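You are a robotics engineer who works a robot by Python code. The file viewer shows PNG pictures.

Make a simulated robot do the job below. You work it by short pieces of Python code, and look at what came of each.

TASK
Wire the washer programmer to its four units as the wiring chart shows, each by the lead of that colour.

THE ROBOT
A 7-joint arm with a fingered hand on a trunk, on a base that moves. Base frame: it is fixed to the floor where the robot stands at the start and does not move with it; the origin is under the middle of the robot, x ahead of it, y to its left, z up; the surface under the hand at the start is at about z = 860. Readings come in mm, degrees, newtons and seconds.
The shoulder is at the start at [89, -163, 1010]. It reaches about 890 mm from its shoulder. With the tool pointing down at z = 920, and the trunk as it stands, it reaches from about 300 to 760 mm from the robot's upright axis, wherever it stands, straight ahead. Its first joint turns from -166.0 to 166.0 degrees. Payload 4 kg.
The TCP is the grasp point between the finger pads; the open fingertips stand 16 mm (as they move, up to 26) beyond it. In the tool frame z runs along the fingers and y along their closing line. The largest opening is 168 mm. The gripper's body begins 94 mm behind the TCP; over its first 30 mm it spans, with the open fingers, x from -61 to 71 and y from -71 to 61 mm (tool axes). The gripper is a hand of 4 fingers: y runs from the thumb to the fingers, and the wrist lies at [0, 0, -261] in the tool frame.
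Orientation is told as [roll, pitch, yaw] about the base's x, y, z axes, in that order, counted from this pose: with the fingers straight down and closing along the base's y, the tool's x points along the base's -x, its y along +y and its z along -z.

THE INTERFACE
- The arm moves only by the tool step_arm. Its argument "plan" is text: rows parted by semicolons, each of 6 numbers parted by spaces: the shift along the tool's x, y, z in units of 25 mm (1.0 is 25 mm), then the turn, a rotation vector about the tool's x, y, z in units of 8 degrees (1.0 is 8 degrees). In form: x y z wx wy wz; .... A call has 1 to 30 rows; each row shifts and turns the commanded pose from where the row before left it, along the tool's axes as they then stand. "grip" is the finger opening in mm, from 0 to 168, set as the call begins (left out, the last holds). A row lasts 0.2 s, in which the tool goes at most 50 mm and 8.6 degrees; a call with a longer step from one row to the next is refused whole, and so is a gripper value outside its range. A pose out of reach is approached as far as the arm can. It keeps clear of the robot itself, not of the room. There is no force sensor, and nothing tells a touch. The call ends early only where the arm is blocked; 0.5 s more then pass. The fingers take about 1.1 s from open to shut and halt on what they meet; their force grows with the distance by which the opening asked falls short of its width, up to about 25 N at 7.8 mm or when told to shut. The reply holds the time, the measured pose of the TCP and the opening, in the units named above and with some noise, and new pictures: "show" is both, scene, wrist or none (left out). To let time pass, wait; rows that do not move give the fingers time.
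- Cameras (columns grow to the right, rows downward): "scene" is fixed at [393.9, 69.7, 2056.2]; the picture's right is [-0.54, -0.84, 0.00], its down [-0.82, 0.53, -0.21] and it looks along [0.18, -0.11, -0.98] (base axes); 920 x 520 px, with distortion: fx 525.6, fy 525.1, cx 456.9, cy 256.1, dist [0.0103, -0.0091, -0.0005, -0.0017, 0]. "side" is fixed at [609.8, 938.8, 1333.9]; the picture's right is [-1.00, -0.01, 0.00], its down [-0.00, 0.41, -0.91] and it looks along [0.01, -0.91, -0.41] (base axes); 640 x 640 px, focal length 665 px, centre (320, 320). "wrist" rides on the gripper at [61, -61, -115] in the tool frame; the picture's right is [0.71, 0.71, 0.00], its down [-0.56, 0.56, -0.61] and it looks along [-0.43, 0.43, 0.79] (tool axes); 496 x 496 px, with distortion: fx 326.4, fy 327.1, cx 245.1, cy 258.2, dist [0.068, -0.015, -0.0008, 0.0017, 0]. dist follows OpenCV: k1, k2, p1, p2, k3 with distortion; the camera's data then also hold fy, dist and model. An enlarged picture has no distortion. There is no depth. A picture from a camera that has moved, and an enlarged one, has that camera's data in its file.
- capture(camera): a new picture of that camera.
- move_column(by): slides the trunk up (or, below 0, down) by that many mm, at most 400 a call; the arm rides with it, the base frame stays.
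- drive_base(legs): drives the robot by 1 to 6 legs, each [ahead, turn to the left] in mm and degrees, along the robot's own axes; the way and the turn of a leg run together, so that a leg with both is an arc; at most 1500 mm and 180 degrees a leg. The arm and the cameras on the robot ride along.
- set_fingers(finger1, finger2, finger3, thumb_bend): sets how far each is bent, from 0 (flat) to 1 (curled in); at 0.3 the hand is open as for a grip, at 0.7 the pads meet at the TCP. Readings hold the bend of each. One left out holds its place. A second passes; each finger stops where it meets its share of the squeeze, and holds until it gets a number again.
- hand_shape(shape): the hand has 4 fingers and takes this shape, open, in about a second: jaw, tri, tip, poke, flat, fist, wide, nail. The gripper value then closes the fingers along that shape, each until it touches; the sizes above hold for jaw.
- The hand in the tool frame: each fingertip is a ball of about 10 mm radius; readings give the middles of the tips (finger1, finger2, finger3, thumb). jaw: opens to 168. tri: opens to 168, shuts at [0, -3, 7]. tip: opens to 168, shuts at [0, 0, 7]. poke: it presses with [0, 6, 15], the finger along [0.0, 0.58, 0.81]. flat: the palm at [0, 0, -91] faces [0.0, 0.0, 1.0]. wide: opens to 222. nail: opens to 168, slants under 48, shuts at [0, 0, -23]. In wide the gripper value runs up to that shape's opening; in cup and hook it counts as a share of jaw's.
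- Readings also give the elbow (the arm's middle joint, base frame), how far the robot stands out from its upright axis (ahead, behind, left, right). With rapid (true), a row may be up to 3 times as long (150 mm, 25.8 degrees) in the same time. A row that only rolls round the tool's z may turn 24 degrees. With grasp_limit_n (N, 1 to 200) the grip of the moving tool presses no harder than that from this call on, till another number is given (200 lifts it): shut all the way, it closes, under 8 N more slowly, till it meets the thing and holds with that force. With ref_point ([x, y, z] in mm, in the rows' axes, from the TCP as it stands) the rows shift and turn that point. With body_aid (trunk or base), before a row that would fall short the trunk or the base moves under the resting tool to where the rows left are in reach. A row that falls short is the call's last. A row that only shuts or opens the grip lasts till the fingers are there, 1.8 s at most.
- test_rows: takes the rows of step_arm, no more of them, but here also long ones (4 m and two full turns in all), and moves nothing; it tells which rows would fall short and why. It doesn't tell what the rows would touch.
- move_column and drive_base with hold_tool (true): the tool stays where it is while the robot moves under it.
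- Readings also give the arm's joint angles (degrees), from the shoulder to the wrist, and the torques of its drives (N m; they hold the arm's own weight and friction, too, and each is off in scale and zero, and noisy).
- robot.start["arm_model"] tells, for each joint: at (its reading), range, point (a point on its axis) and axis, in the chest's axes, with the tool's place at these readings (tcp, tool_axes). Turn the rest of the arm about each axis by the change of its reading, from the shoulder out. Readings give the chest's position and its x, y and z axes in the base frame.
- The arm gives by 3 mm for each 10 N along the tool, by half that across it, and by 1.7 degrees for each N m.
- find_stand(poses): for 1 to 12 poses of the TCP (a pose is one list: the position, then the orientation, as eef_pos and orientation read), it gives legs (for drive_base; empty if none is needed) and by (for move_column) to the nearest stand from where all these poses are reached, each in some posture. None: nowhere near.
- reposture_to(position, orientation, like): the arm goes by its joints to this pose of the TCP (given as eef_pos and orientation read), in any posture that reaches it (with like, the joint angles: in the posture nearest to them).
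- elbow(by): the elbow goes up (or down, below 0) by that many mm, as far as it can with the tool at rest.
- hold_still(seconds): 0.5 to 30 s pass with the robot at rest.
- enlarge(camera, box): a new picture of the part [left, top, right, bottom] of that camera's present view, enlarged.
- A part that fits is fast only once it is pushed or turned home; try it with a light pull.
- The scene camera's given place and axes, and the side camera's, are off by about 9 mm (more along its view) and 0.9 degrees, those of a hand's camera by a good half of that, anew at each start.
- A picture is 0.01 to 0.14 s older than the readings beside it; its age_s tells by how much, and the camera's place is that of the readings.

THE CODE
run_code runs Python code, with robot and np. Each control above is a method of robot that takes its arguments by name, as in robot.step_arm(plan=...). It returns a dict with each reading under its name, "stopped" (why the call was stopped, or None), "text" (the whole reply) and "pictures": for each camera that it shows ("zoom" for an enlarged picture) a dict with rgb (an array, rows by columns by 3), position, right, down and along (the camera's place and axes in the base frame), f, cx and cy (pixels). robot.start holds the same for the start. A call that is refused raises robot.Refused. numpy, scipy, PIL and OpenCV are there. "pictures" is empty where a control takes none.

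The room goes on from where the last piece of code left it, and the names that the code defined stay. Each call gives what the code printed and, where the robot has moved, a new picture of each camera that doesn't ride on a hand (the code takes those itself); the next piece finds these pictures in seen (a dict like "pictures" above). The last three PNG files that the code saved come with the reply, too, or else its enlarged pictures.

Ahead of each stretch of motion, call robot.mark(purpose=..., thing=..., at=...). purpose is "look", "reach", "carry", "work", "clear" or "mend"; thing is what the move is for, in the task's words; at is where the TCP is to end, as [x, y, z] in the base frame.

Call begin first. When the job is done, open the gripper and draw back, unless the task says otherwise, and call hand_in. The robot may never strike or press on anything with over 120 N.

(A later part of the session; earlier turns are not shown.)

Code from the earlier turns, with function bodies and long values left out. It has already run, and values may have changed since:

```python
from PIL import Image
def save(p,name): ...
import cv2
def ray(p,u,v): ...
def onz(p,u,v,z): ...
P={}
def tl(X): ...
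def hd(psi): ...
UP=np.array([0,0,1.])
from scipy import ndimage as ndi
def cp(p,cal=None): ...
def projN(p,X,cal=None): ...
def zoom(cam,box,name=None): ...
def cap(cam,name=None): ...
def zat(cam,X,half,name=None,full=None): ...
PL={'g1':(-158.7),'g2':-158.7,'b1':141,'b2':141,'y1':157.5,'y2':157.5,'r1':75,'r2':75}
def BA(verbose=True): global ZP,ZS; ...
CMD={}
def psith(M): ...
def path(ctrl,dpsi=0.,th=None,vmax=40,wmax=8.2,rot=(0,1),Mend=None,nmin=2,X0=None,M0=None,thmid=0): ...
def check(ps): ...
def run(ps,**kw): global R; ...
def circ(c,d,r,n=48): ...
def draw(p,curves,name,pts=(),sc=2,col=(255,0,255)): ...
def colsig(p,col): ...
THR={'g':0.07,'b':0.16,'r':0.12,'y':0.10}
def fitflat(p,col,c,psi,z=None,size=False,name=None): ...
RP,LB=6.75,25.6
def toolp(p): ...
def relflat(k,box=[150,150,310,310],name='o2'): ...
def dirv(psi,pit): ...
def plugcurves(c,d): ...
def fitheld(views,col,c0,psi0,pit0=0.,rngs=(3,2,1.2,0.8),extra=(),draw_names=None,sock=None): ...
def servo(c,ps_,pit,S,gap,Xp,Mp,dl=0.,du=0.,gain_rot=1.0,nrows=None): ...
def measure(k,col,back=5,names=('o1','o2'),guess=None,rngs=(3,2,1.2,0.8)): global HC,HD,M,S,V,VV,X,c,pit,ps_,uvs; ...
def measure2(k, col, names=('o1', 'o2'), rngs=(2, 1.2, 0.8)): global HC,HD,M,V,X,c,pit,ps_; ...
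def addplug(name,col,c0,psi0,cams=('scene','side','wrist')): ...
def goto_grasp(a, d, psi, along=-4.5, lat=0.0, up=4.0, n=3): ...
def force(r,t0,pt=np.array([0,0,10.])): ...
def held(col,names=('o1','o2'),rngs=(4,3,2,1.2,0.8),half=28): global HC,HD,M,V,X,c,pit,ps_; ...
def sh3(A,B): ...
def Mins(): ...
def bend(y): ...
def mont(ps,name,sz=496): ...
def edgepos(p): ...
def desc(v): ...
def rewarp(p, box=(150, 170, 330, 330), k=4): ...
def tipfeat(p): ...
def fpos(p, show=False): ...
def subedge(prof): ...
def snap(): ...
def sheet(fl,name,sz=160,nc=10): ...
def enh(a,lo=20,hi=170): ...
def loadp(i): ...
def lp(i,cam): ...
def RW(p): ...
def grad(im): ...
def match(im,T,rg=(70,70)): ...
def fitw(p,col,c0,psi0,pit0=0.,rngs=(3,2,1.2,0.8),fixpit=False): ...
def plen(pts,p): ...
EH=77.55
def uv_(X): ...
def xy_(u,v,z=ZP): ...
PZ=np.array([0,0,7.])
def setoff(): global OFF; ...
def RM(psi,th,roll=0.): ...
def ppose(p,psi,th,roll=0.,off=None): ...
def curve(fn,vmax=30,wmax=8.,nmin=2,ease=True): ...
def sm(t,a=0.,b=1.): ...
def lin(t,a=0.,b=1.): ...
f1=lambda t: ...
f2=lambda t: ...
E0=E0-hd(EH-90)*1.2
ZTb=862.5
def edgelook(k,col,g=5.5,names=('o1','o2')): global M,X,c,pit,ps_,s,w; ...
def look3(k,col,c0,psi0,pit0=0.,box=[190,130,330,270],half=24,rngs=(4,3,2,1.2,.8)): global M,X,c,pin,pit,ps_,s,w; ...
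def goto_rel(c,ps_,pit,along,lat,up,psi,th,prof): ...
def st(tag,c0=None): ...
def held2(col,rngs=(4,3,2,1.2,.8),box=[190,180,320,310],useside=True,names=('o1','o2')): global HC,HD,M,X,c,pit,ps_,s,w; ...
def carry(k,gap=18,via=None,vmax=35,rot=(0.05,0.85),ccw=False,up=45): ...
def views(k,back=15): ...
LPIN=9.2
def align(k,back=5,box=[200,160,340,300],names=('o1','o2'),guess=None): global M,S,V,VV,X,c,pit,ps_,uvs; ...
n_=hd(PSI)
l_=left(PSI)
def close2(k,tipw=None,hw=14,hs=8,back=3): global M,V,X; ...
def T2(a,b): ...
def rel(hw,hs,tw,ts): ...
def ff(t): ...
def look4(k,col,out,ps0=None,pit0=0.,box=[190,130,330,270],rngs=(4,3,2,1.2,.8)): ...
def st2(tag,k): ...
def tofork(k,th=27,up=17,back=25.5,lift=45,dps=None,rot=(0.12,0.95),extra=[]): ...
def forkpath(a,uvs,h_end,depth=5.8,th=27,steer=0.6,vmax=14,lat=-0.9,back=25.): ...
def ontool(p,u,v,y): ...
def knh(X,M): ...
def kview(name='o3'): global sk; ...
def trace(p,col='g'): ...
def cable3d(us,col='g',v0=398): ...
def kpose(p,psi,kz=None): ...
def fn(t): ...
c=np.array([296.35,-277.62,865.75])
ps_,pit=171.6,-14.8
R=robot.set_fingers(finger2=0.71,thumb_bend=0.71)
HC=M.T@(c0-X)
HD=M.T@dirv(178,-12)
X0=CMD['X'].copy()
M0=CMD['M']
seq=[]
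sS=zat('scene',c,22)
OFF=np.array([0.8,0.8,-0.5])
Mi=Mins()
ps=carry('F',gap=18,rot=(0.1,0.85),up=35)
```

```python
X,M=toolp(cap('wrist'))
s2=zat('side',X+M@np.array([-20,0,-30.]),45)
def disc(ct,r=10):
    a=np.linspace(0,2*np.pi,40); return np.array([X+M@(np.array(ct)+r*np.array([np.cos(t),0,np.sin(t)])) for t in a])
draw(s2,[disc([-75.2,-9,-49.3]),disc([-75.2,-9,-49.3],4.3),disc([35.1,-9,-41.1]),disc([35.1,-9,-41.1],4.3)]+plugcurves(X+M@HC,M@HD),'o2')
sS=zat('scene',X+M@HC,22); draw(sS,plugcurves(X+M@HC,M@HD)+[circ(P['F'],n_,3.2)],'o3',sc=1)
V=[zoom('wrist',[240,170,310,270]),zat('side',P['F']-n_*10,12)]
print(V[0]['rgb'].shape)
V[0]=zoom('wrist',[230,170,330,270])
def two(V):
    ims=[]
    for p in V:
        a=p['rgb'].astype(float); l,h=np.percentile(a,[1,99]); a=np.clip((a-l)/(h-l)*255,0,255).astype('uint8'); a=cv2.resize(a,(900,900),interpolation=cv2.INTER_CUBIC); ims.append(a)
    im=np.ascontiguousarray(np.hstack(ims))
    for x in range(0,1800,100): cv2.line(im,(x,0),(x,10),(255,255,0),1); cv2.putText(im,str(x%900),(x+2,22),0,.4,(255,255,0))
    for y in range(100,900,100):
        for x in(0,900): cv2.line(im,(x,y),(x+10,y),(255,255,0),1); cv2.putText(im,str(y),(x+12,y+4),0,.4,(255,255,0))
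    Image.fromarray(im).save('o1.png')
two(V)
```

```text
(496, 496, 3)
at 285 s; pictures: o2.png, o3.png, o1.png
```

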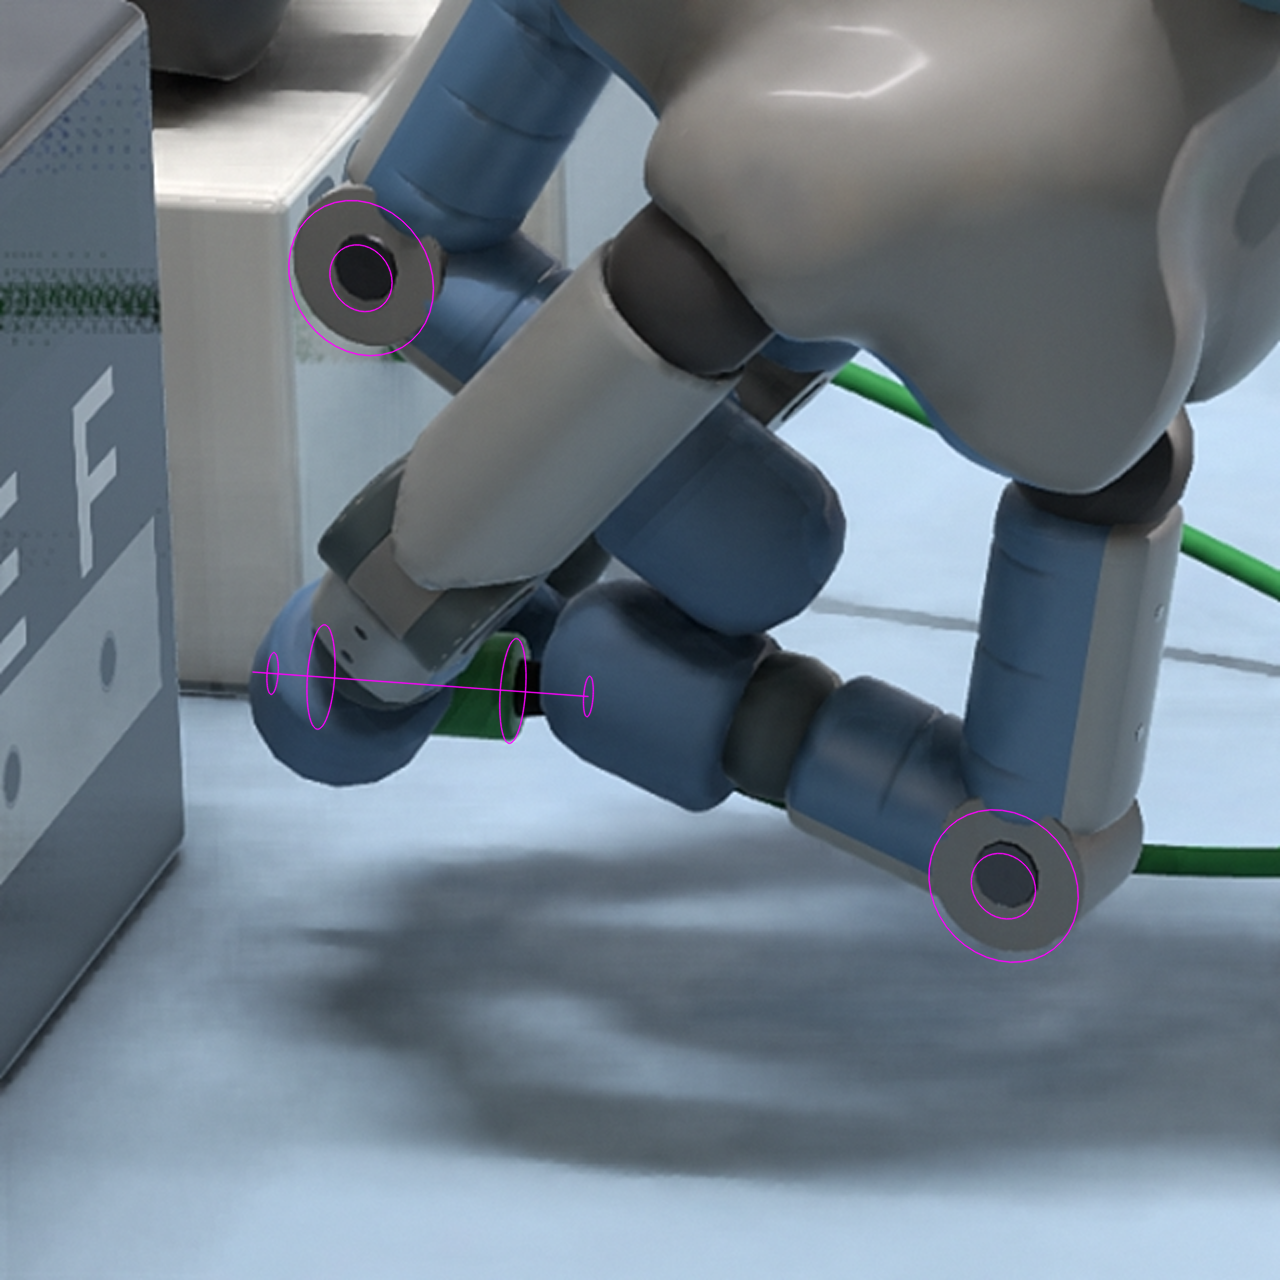

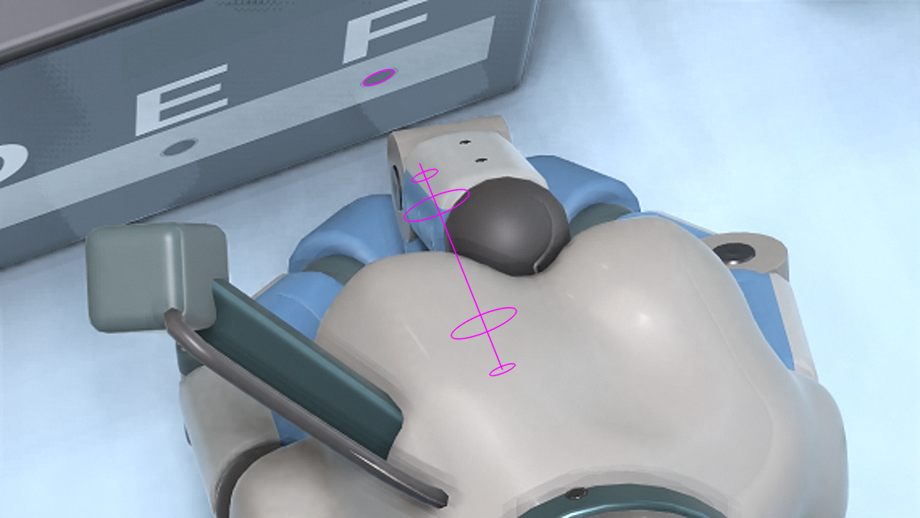

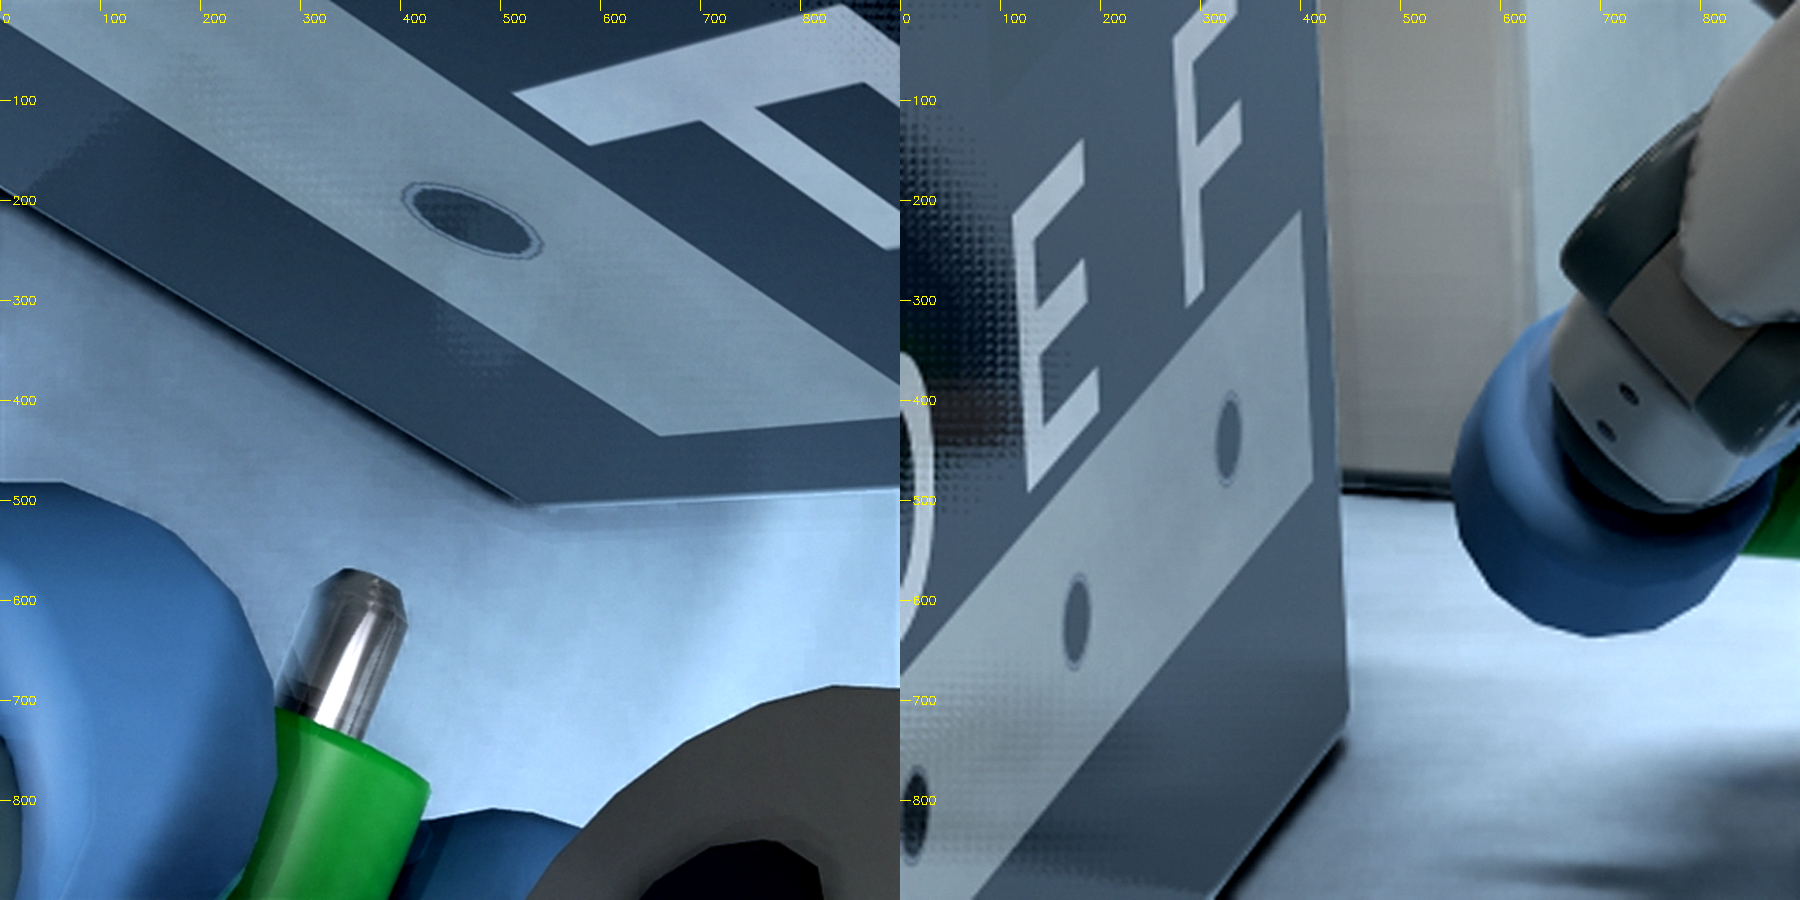

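```python
H,e=T2((472,221),(328.5,438)); print(H,e,H-P['F'])
held2('g',rngs=(3,2,1.2,.8),box=[190,170,330,310],useside=True)
tip=c+dirv(ps_,pit)*(LB/2+LPIN); d=tip-H; print('tip-hole',d@n_,d@l_,d[2])
```

```text
[ 718.23 -210.04  903.06] [0.08748469942839122, 0.08748469942825363] [-0.3   2.68  1.03]
edges [('wrist', 'body', 74), ('wrist', 'boot', 13), ('side', 'body', 36), ('side', 'boot', 14)] med res 0.068 rp 6.57
HC [-3.5   8.6   3.68] HD [ 0.73 -0.18  0.66] grip behind centre -5.6 depth -0.4 lat -1.5 yaw rel 10.5 tilt rel 42.5 c [ 678.13 -204.99  901.64] psi -12.0 pit 0.5
tip-hole -18.251464950934583 -3.5323933717989724 -1.217969746161657
at 285 s; pictures: o1.png, o2.png
```

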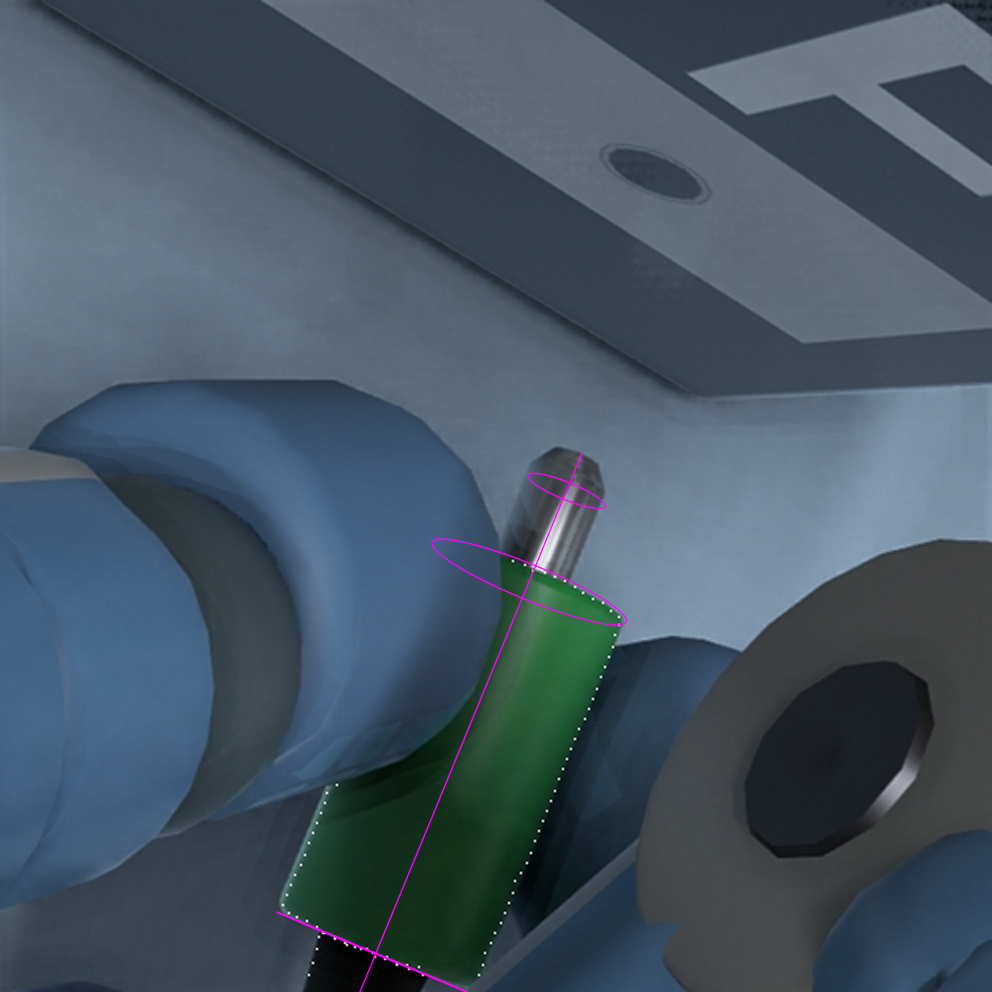

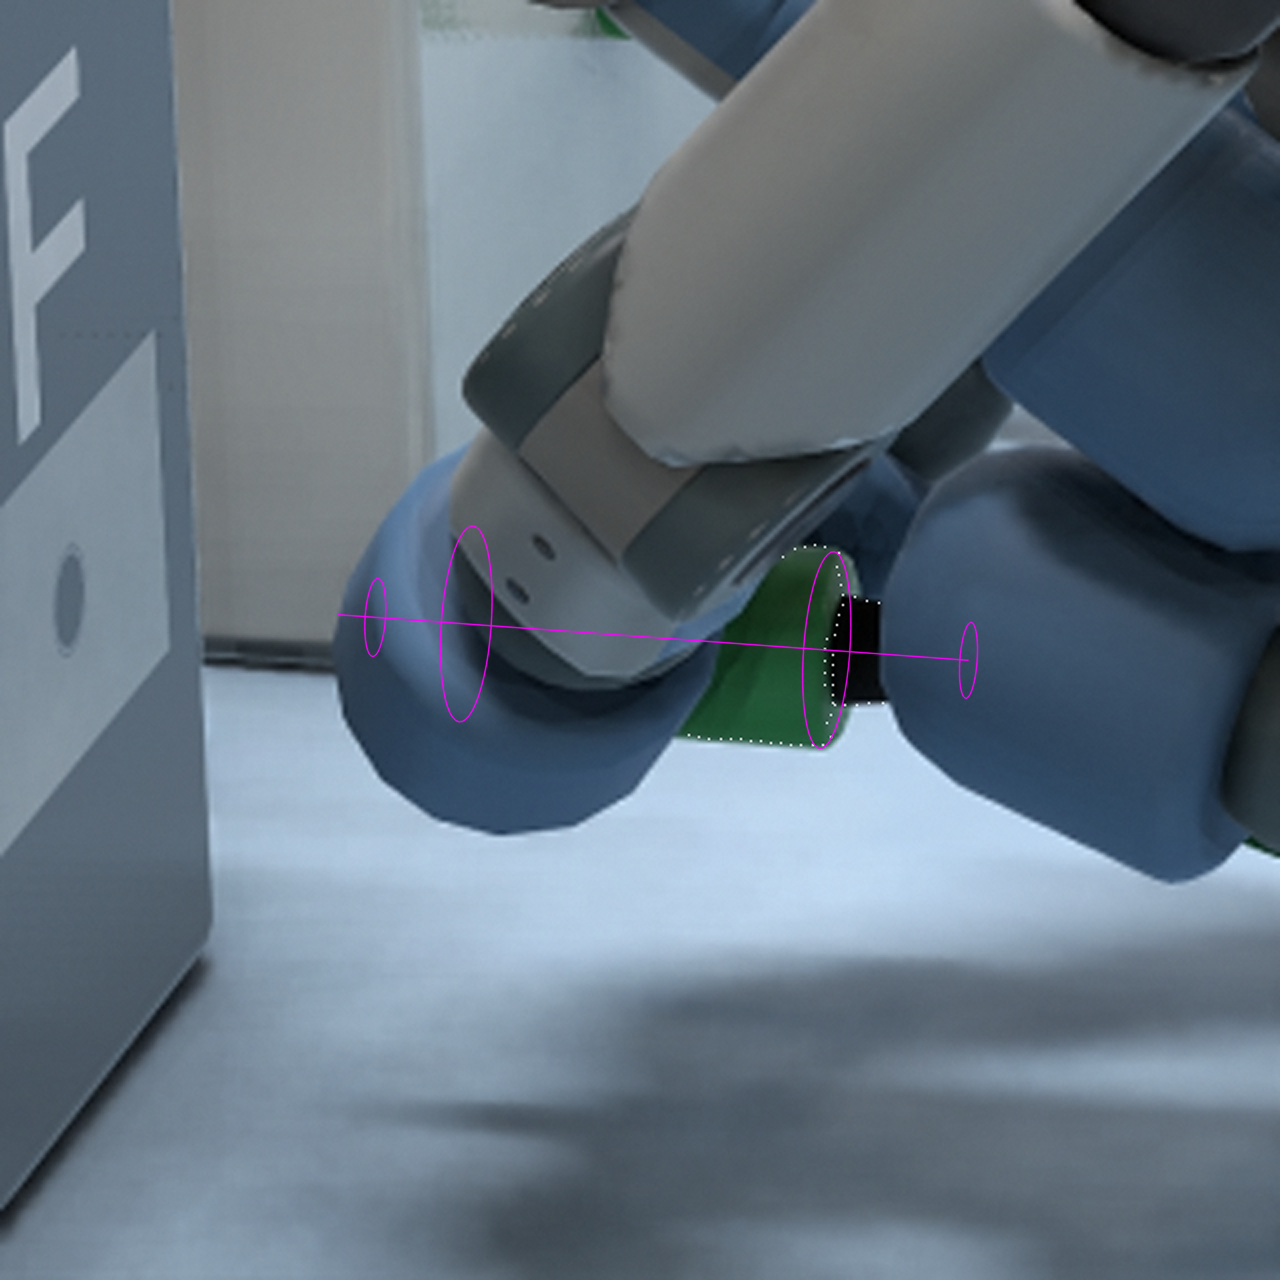

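```python
def wray(p,px):
    k=p['rgb'].shape[0]/900; return ray(cp(p),px[0]*k-.5,px[1]*k-.5)
o,dd=wray(V[0],(368,577)); T=o+dd*(902.1-o[2])/dd[2]; d=T-H; print('ray',dd@n_,dd@l_,dd[2],'tip-hole',d@n_,d@l_,d[2])
X,M=toolp(V[0]); TT=M.T@(T-X); print(TT,HC+HD*22)
mv=-d-n_*4.0; X0=CMD['X'].copy(); M0=CMD['M']; lat=mv-(mv@n_)*n_
robot.mark(purpose='carry',thing='green plug into socket F',at=(X0-d+n_*5).round().tolist())
run([(X0+lat*.6+n_*(mv@n_)*.3,M0),(X0+lat+n_*(mv@n_)*.75,M0),(X0+mv,M0)],grasp_limit_n=18)
print(R['fingertips'])
V=[zoom('wrist',[240,205,300,265]),zat('side',P['F']-n_*14,12)]; two(V)
```

```text
ray 0.23461171897664956 -0.4639082819555087 -0.8542519811226135 tip-hole -18.646981710088337 -2.860443697435393 -0.960796082803995
[12.25  4.   17.77] [12.46  4.6  18.29]
t 285.8 pos [696.0, -196.4, 906.4] err [-2.41, -0.7, -1.3] [-0.11, 0.4, -0.07] q [67.6, -75.5, 20.3, 127.4, 19.0, -6.4, 116.5] stopped None
[[-24.2, 0.0, -52.8], [0.8, 18.1, 9.1], [-21.7, 0.6, -25.1], [-0.1, -9.7, 7.1]]
at 286 s; pictures: scene, side, o1.png
```

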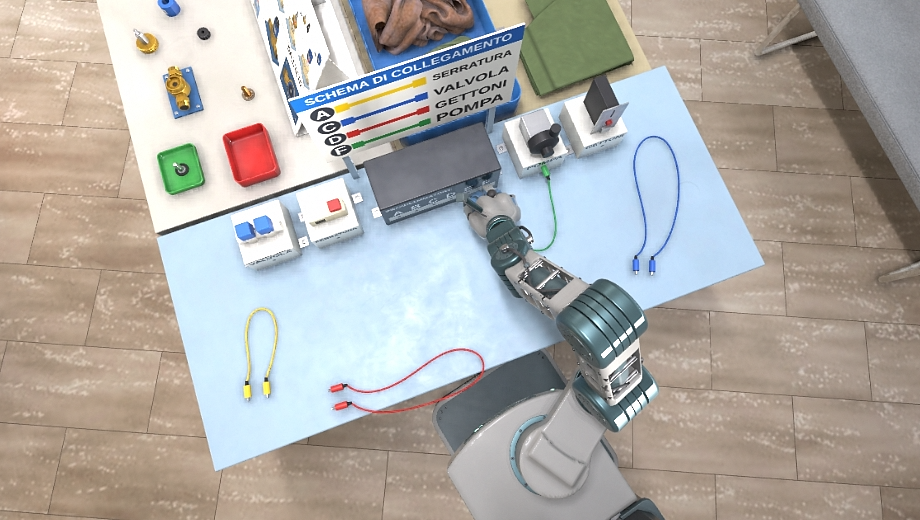

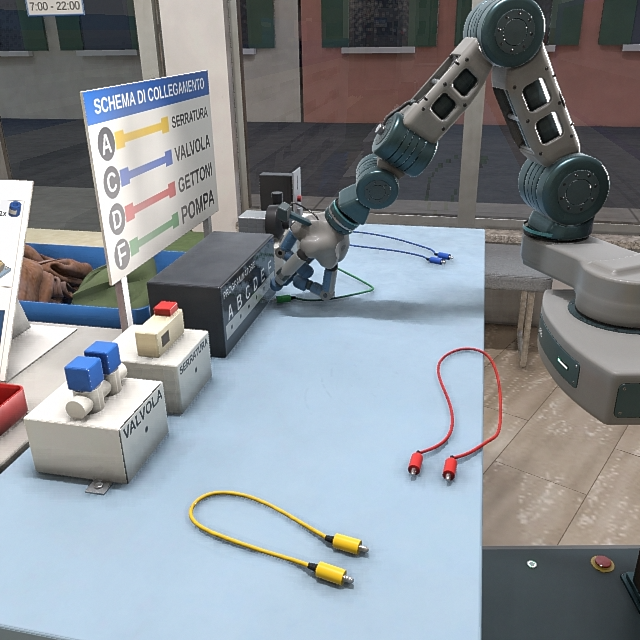

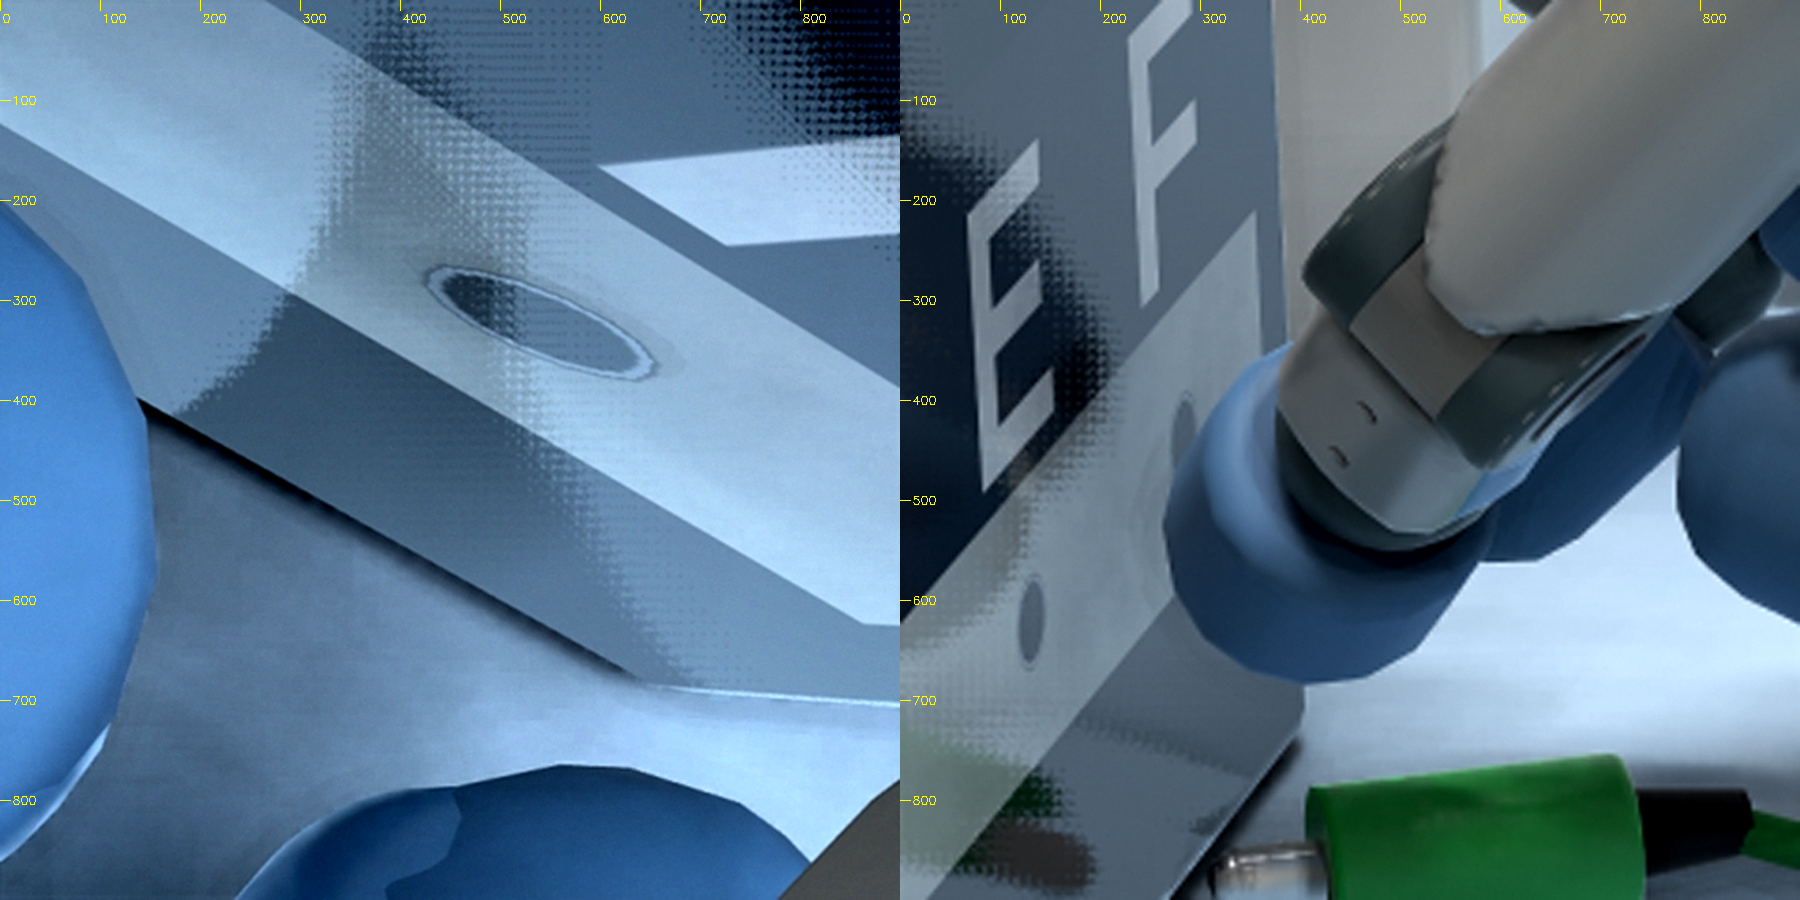

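```python
w=cap('wrist'); X,M=toolp(w); Image.fromarray(cv2.resize(w['rgb'],(992,992),interpolation=cv2.INTER_CUBIC)).save('o1.png')
s=zat('side',P['F']-n_*90-UP*20,60); Image.fromarray(cv2.resize(s['rgb'],(1100,1100),interpolation=cv2.INTER_CUBIC)).save('o2.png')
sS=zat('scene',P['F']-n_*110-UP*20,65); save(sS,'o3.png')
```

```text
at 286 s; pictures: o1.png, o2.png, o3.png
```

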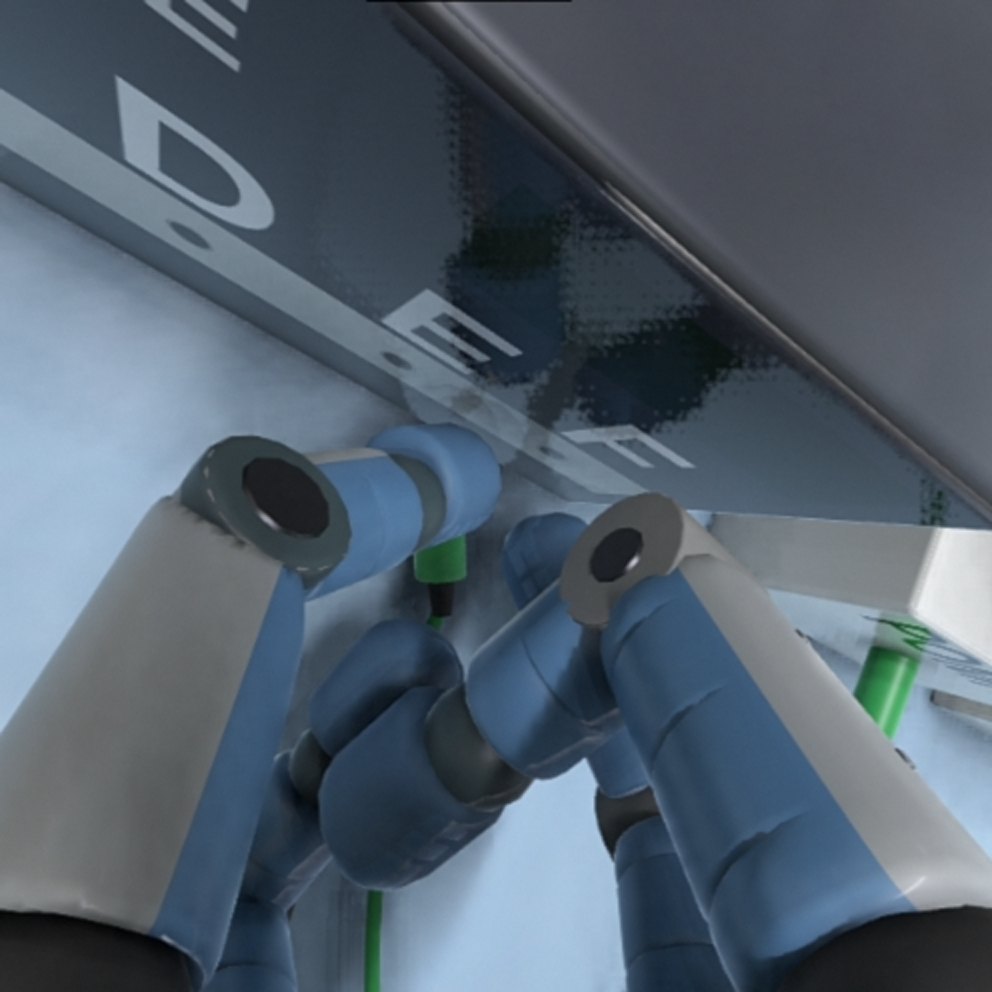

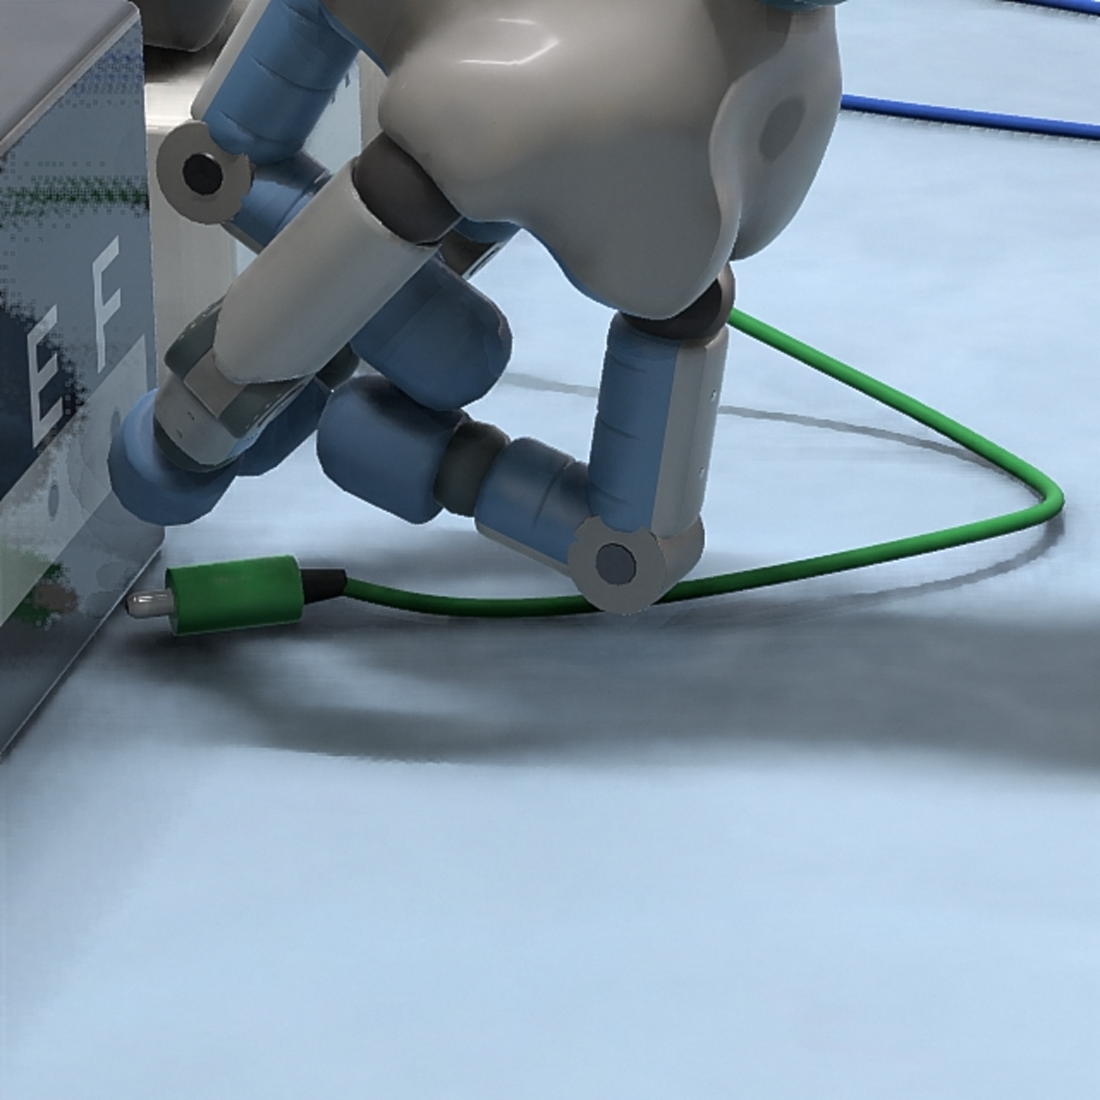

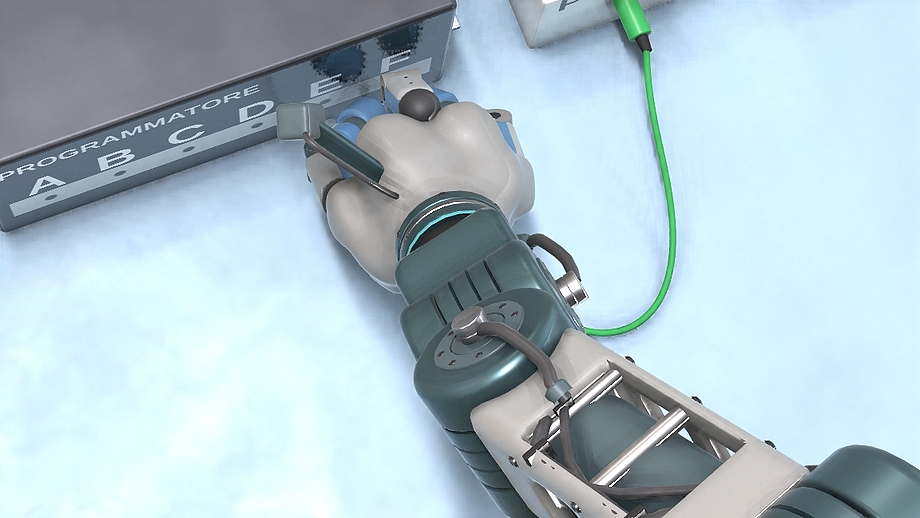

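```python
s=zat('side',P['F']-n_*25-UP*30,20); w=zoom('wrist',[170,230,270,330]); X,M=toolp(w)
u_=onz(cp(cap('wrist')),220,287,ZP); print(u_,uv_(u_))
c,ps_,pit=fitheld([w,s],'g',u_+hd(15)*11,15.,0.,draw_names=('o1','o2'),rngs=(6,4,3,2,1.2,.8)); print(c,uv_(c),c[2]-ZTb,ps_,pit,'pin gap',(H-c-hd(ps_)*22)@n_)
sS=zat('scene',xy_(280,470,880),75); sD=zat('side',xy_(280,470,880),100)
def cablepts(col,ur,vr,zr=(0,46),step=2.):
    SA,SB=colsig(sS,col),colsig(sD,col)
    G=np.array([[u,v,z] for u in np.arange(*ur,step) for v in np.arange(*vr,step) for z in np.arange(*zr,2.)])
    W=E0*[1,1,0]+np.outer(G[:,0],hd(EH-90))+np.outer(G[:,1],hd(EH))+np.outer(G[:,2]+ZTb,UP)
    a=ndi.map_coordinates(SA,projN(sS,W)[:,::-1].T,order=1); b=ndi.map_coordinates(SB,projN(sD,W)[:,::-1].T,order=1)
    return G[(a>THR[col])&(b>THR[col])]
G=cablepts('g',(170,360),(380,570)); print(G[::max(1,len(G)//40)].tolist())
```

```text
[ 685.24 -204.47  869.27] [352.59 546.03]
edges [('wrist', 'body', 27), ('wrist', 'boot', 11), ('side', 'body', 103), ('side', 'boot', 32)] med res 0.058 rp 6.69
[ 694.21 -202.9   869.22] [361.   549.49] 6.71875090402375 6.306209011808004 -3.6583298322413995 pin gap 4.162006950726877
[[206.0, 470.0, 8.0], [206.0, 478.0, 12.0], [208.0, 460.0, 4.0], [208.0, 464.0, 8.0], [208.0, 468.0, 10.0], [208.0, 472.0, 12.0], [208.0, 476.0, 10.0], [208.0, 480.0, 8.0], [208.0, 482.0, 14.0], [208.0, 486.0, 18.0], [210.0, 454.0, 2.0], [210.0, 458.0, 2.0], [210.0, 460.0, 8.0], [210.0, 472.0, 4.0], [210.0, 482.0, 8.0], [210.0, 486.0, 18.0], [210.0, 492.0, 22.0], [212.0, 452.0, 2.0], [212.0, 482.0, 8.0], [212.0, 490.0, 22.0], [214.0, 446.0, 4.0], [214.0, 488.0, 10.0], [216.0, 446.0, 4.0], [220.0, 436.0, 0.0], [222.0, 434.0, 2.0], [224.0, 434.0, 4.0], [228.0, 430.0, 2.0], [230.0, 430.0, 2.0], [232.0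, 430.0, 6.0], [236.0, 426.0, 6.0], [240.0, 426.0, 8.0], [244.0, 424.0, 8.0], [248.0, 420.0, 8.0], [252.0, 418.0, 8.0], [256.0, 418.0, 10.0], [260.0, 416.0, 12.0], [264.0, 416.0, 12.0], [266.0, 418.0, 16.0], [270.0, 414.0, 16.0], [274.0, 414.0, 16.0], [276.0, 416.0, 20.0], [280.0, 414.0, 22.0], [284.0, 412.0, 20.0], [286.0, 414.0, 22.0]]
at 286 s; pictures: o1.png, o2.png
```

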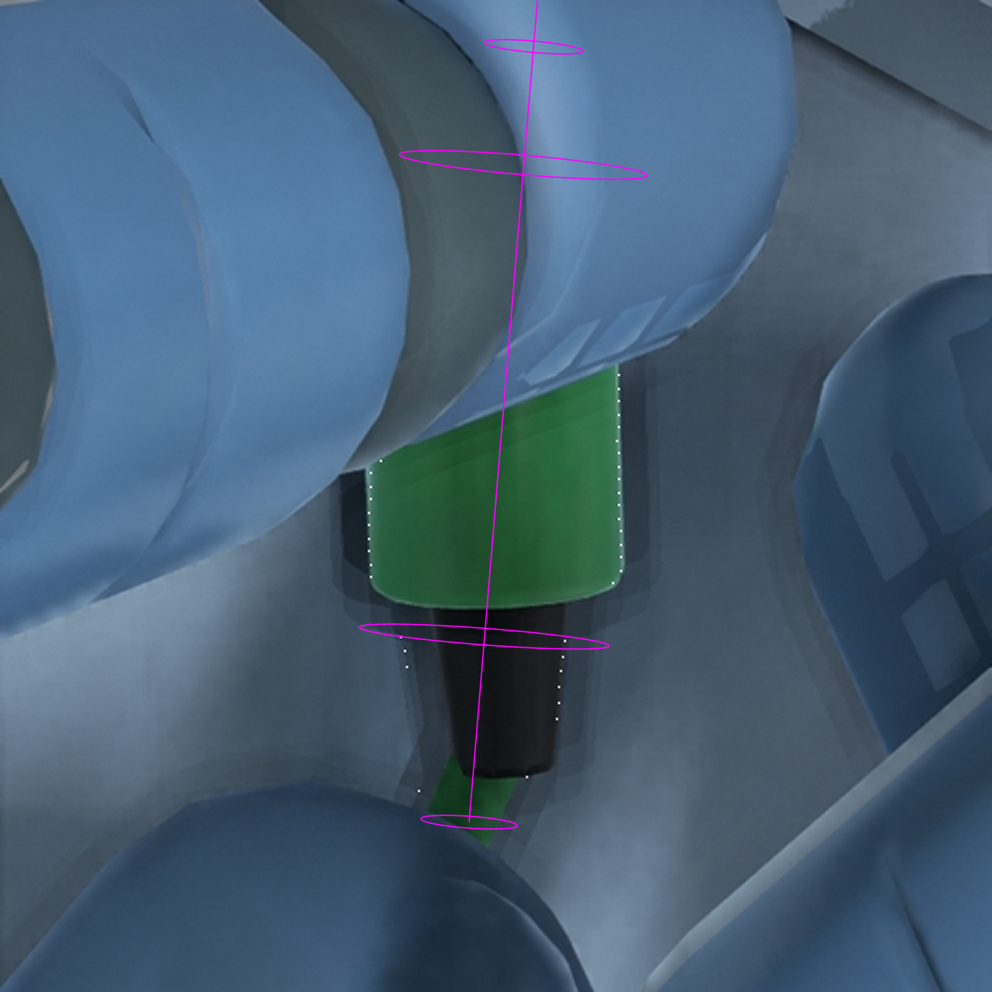

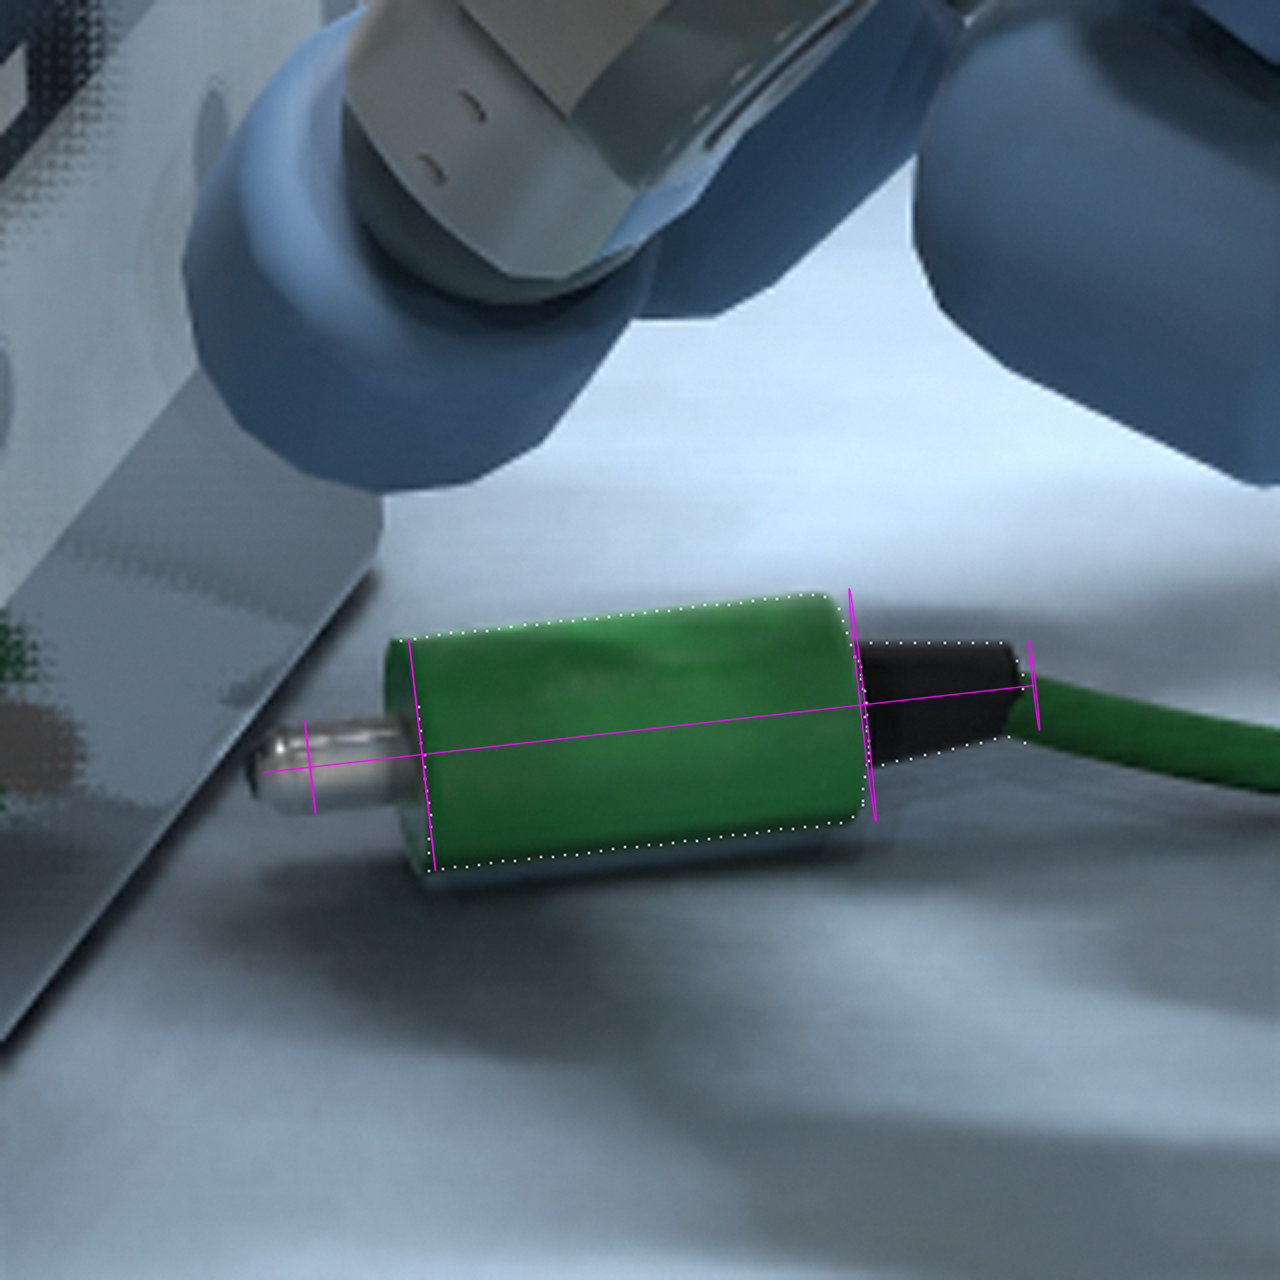

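```python
a=fitflat(w,'g',c+hd(10)*2,13.); print(a,uv_(a[0]))
cg,hg=a[0],a[1]
OFF=CMD['X']-X; print(OFF)
pin=X+M@PZ; p0_,t0_=psith(CMD['M'])
p1=cg-hd(hg)*3.5; p1[2]=ZTb+13.0
Xe,Me=ppose(p1,4,33)
robot.mark(purpose='mend',thing='green lead, second plug (fell on the table)',at=Xe.round().tolist())
R=robot.set_fingers(finger2=bend(21),thumb_bend=bend(20)); print(R['fingertips'])
ps=path([CMD['X']-n_*14,Xe+UP*22-n_*3,Xe],dpsi=4-p0_,th=33,vmax=14,rot=(0,.7))
for X_,M_ in ps: print([round((H-(X_+M_@np.array(t)))@n_,1) for t in ([0,22,7],[35,0,-41],[0,-20,7])],round(knh(X_,M_)[2]-ZTb),round((X_+M_@PZ)[2]-ZTb))
run(ps,grasp_limit_n=5)
P['g2']=cg; PL['g2']=hg
a,d=relflat('g2',[170,160,310,300],name='o1'); print(R['fingertips'])
```

```text
(array([ 696.52, -201.51,  869.27]), np.float64(14.739291831466776), array([ 6.75, 25.6 ]), 38, 0.03673525597897468) [362.97 551.34]
[1.14 1.88 0.34]
[[-24.2, 0.0, -52.8], [0.0, 23.4, 7.3], [-21.7, 0.6, -25.1], [-0.5, -19.9, 6.9]]
[np.float64(23.7), np.float64(27.1), np.float64(19.0)] 22 40
[np.float64(25.7), np.float64(28.9), np.float64(26.0)] 25 39
[np.float64(25.1), np.float64(28.1), np.float64(30.5)] 26 36
[np.float64(22.7), np.float64(25.7), np.float64(33.1)] 26 31
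[np.float64(20.2), np.float64(23.3), np.float64(32.1)] 16 20
[np.float64(19.2), np.float64(22.4), np.float64(31.1)] 10 13
t 288.4 pos [689.0, -200.3, 881.2] err [-1.48, 0.49, -0.5] [-0.27, 0.18, 0.04] q [74.2, -64.0, 25.2, 117.7, -7.5, 4.9, 78.6] stopped None
g2 [ 695.56 -201.07  869.27] 14.9 (90, 0.17123417869679078) pinch rel: along -2.7 left -0.2 up 6.8 psi tool 4.0 tcp [ 689.17 -202.18  882.  ]
[[-24.2, 0.0, -52.8], [-0.2, 21.9, 7.1], [-21.7, 0.6, -25.1], [-0.5, -19.9, 6.9]]
at 288 s; pictures: scene, side, o1.png
```

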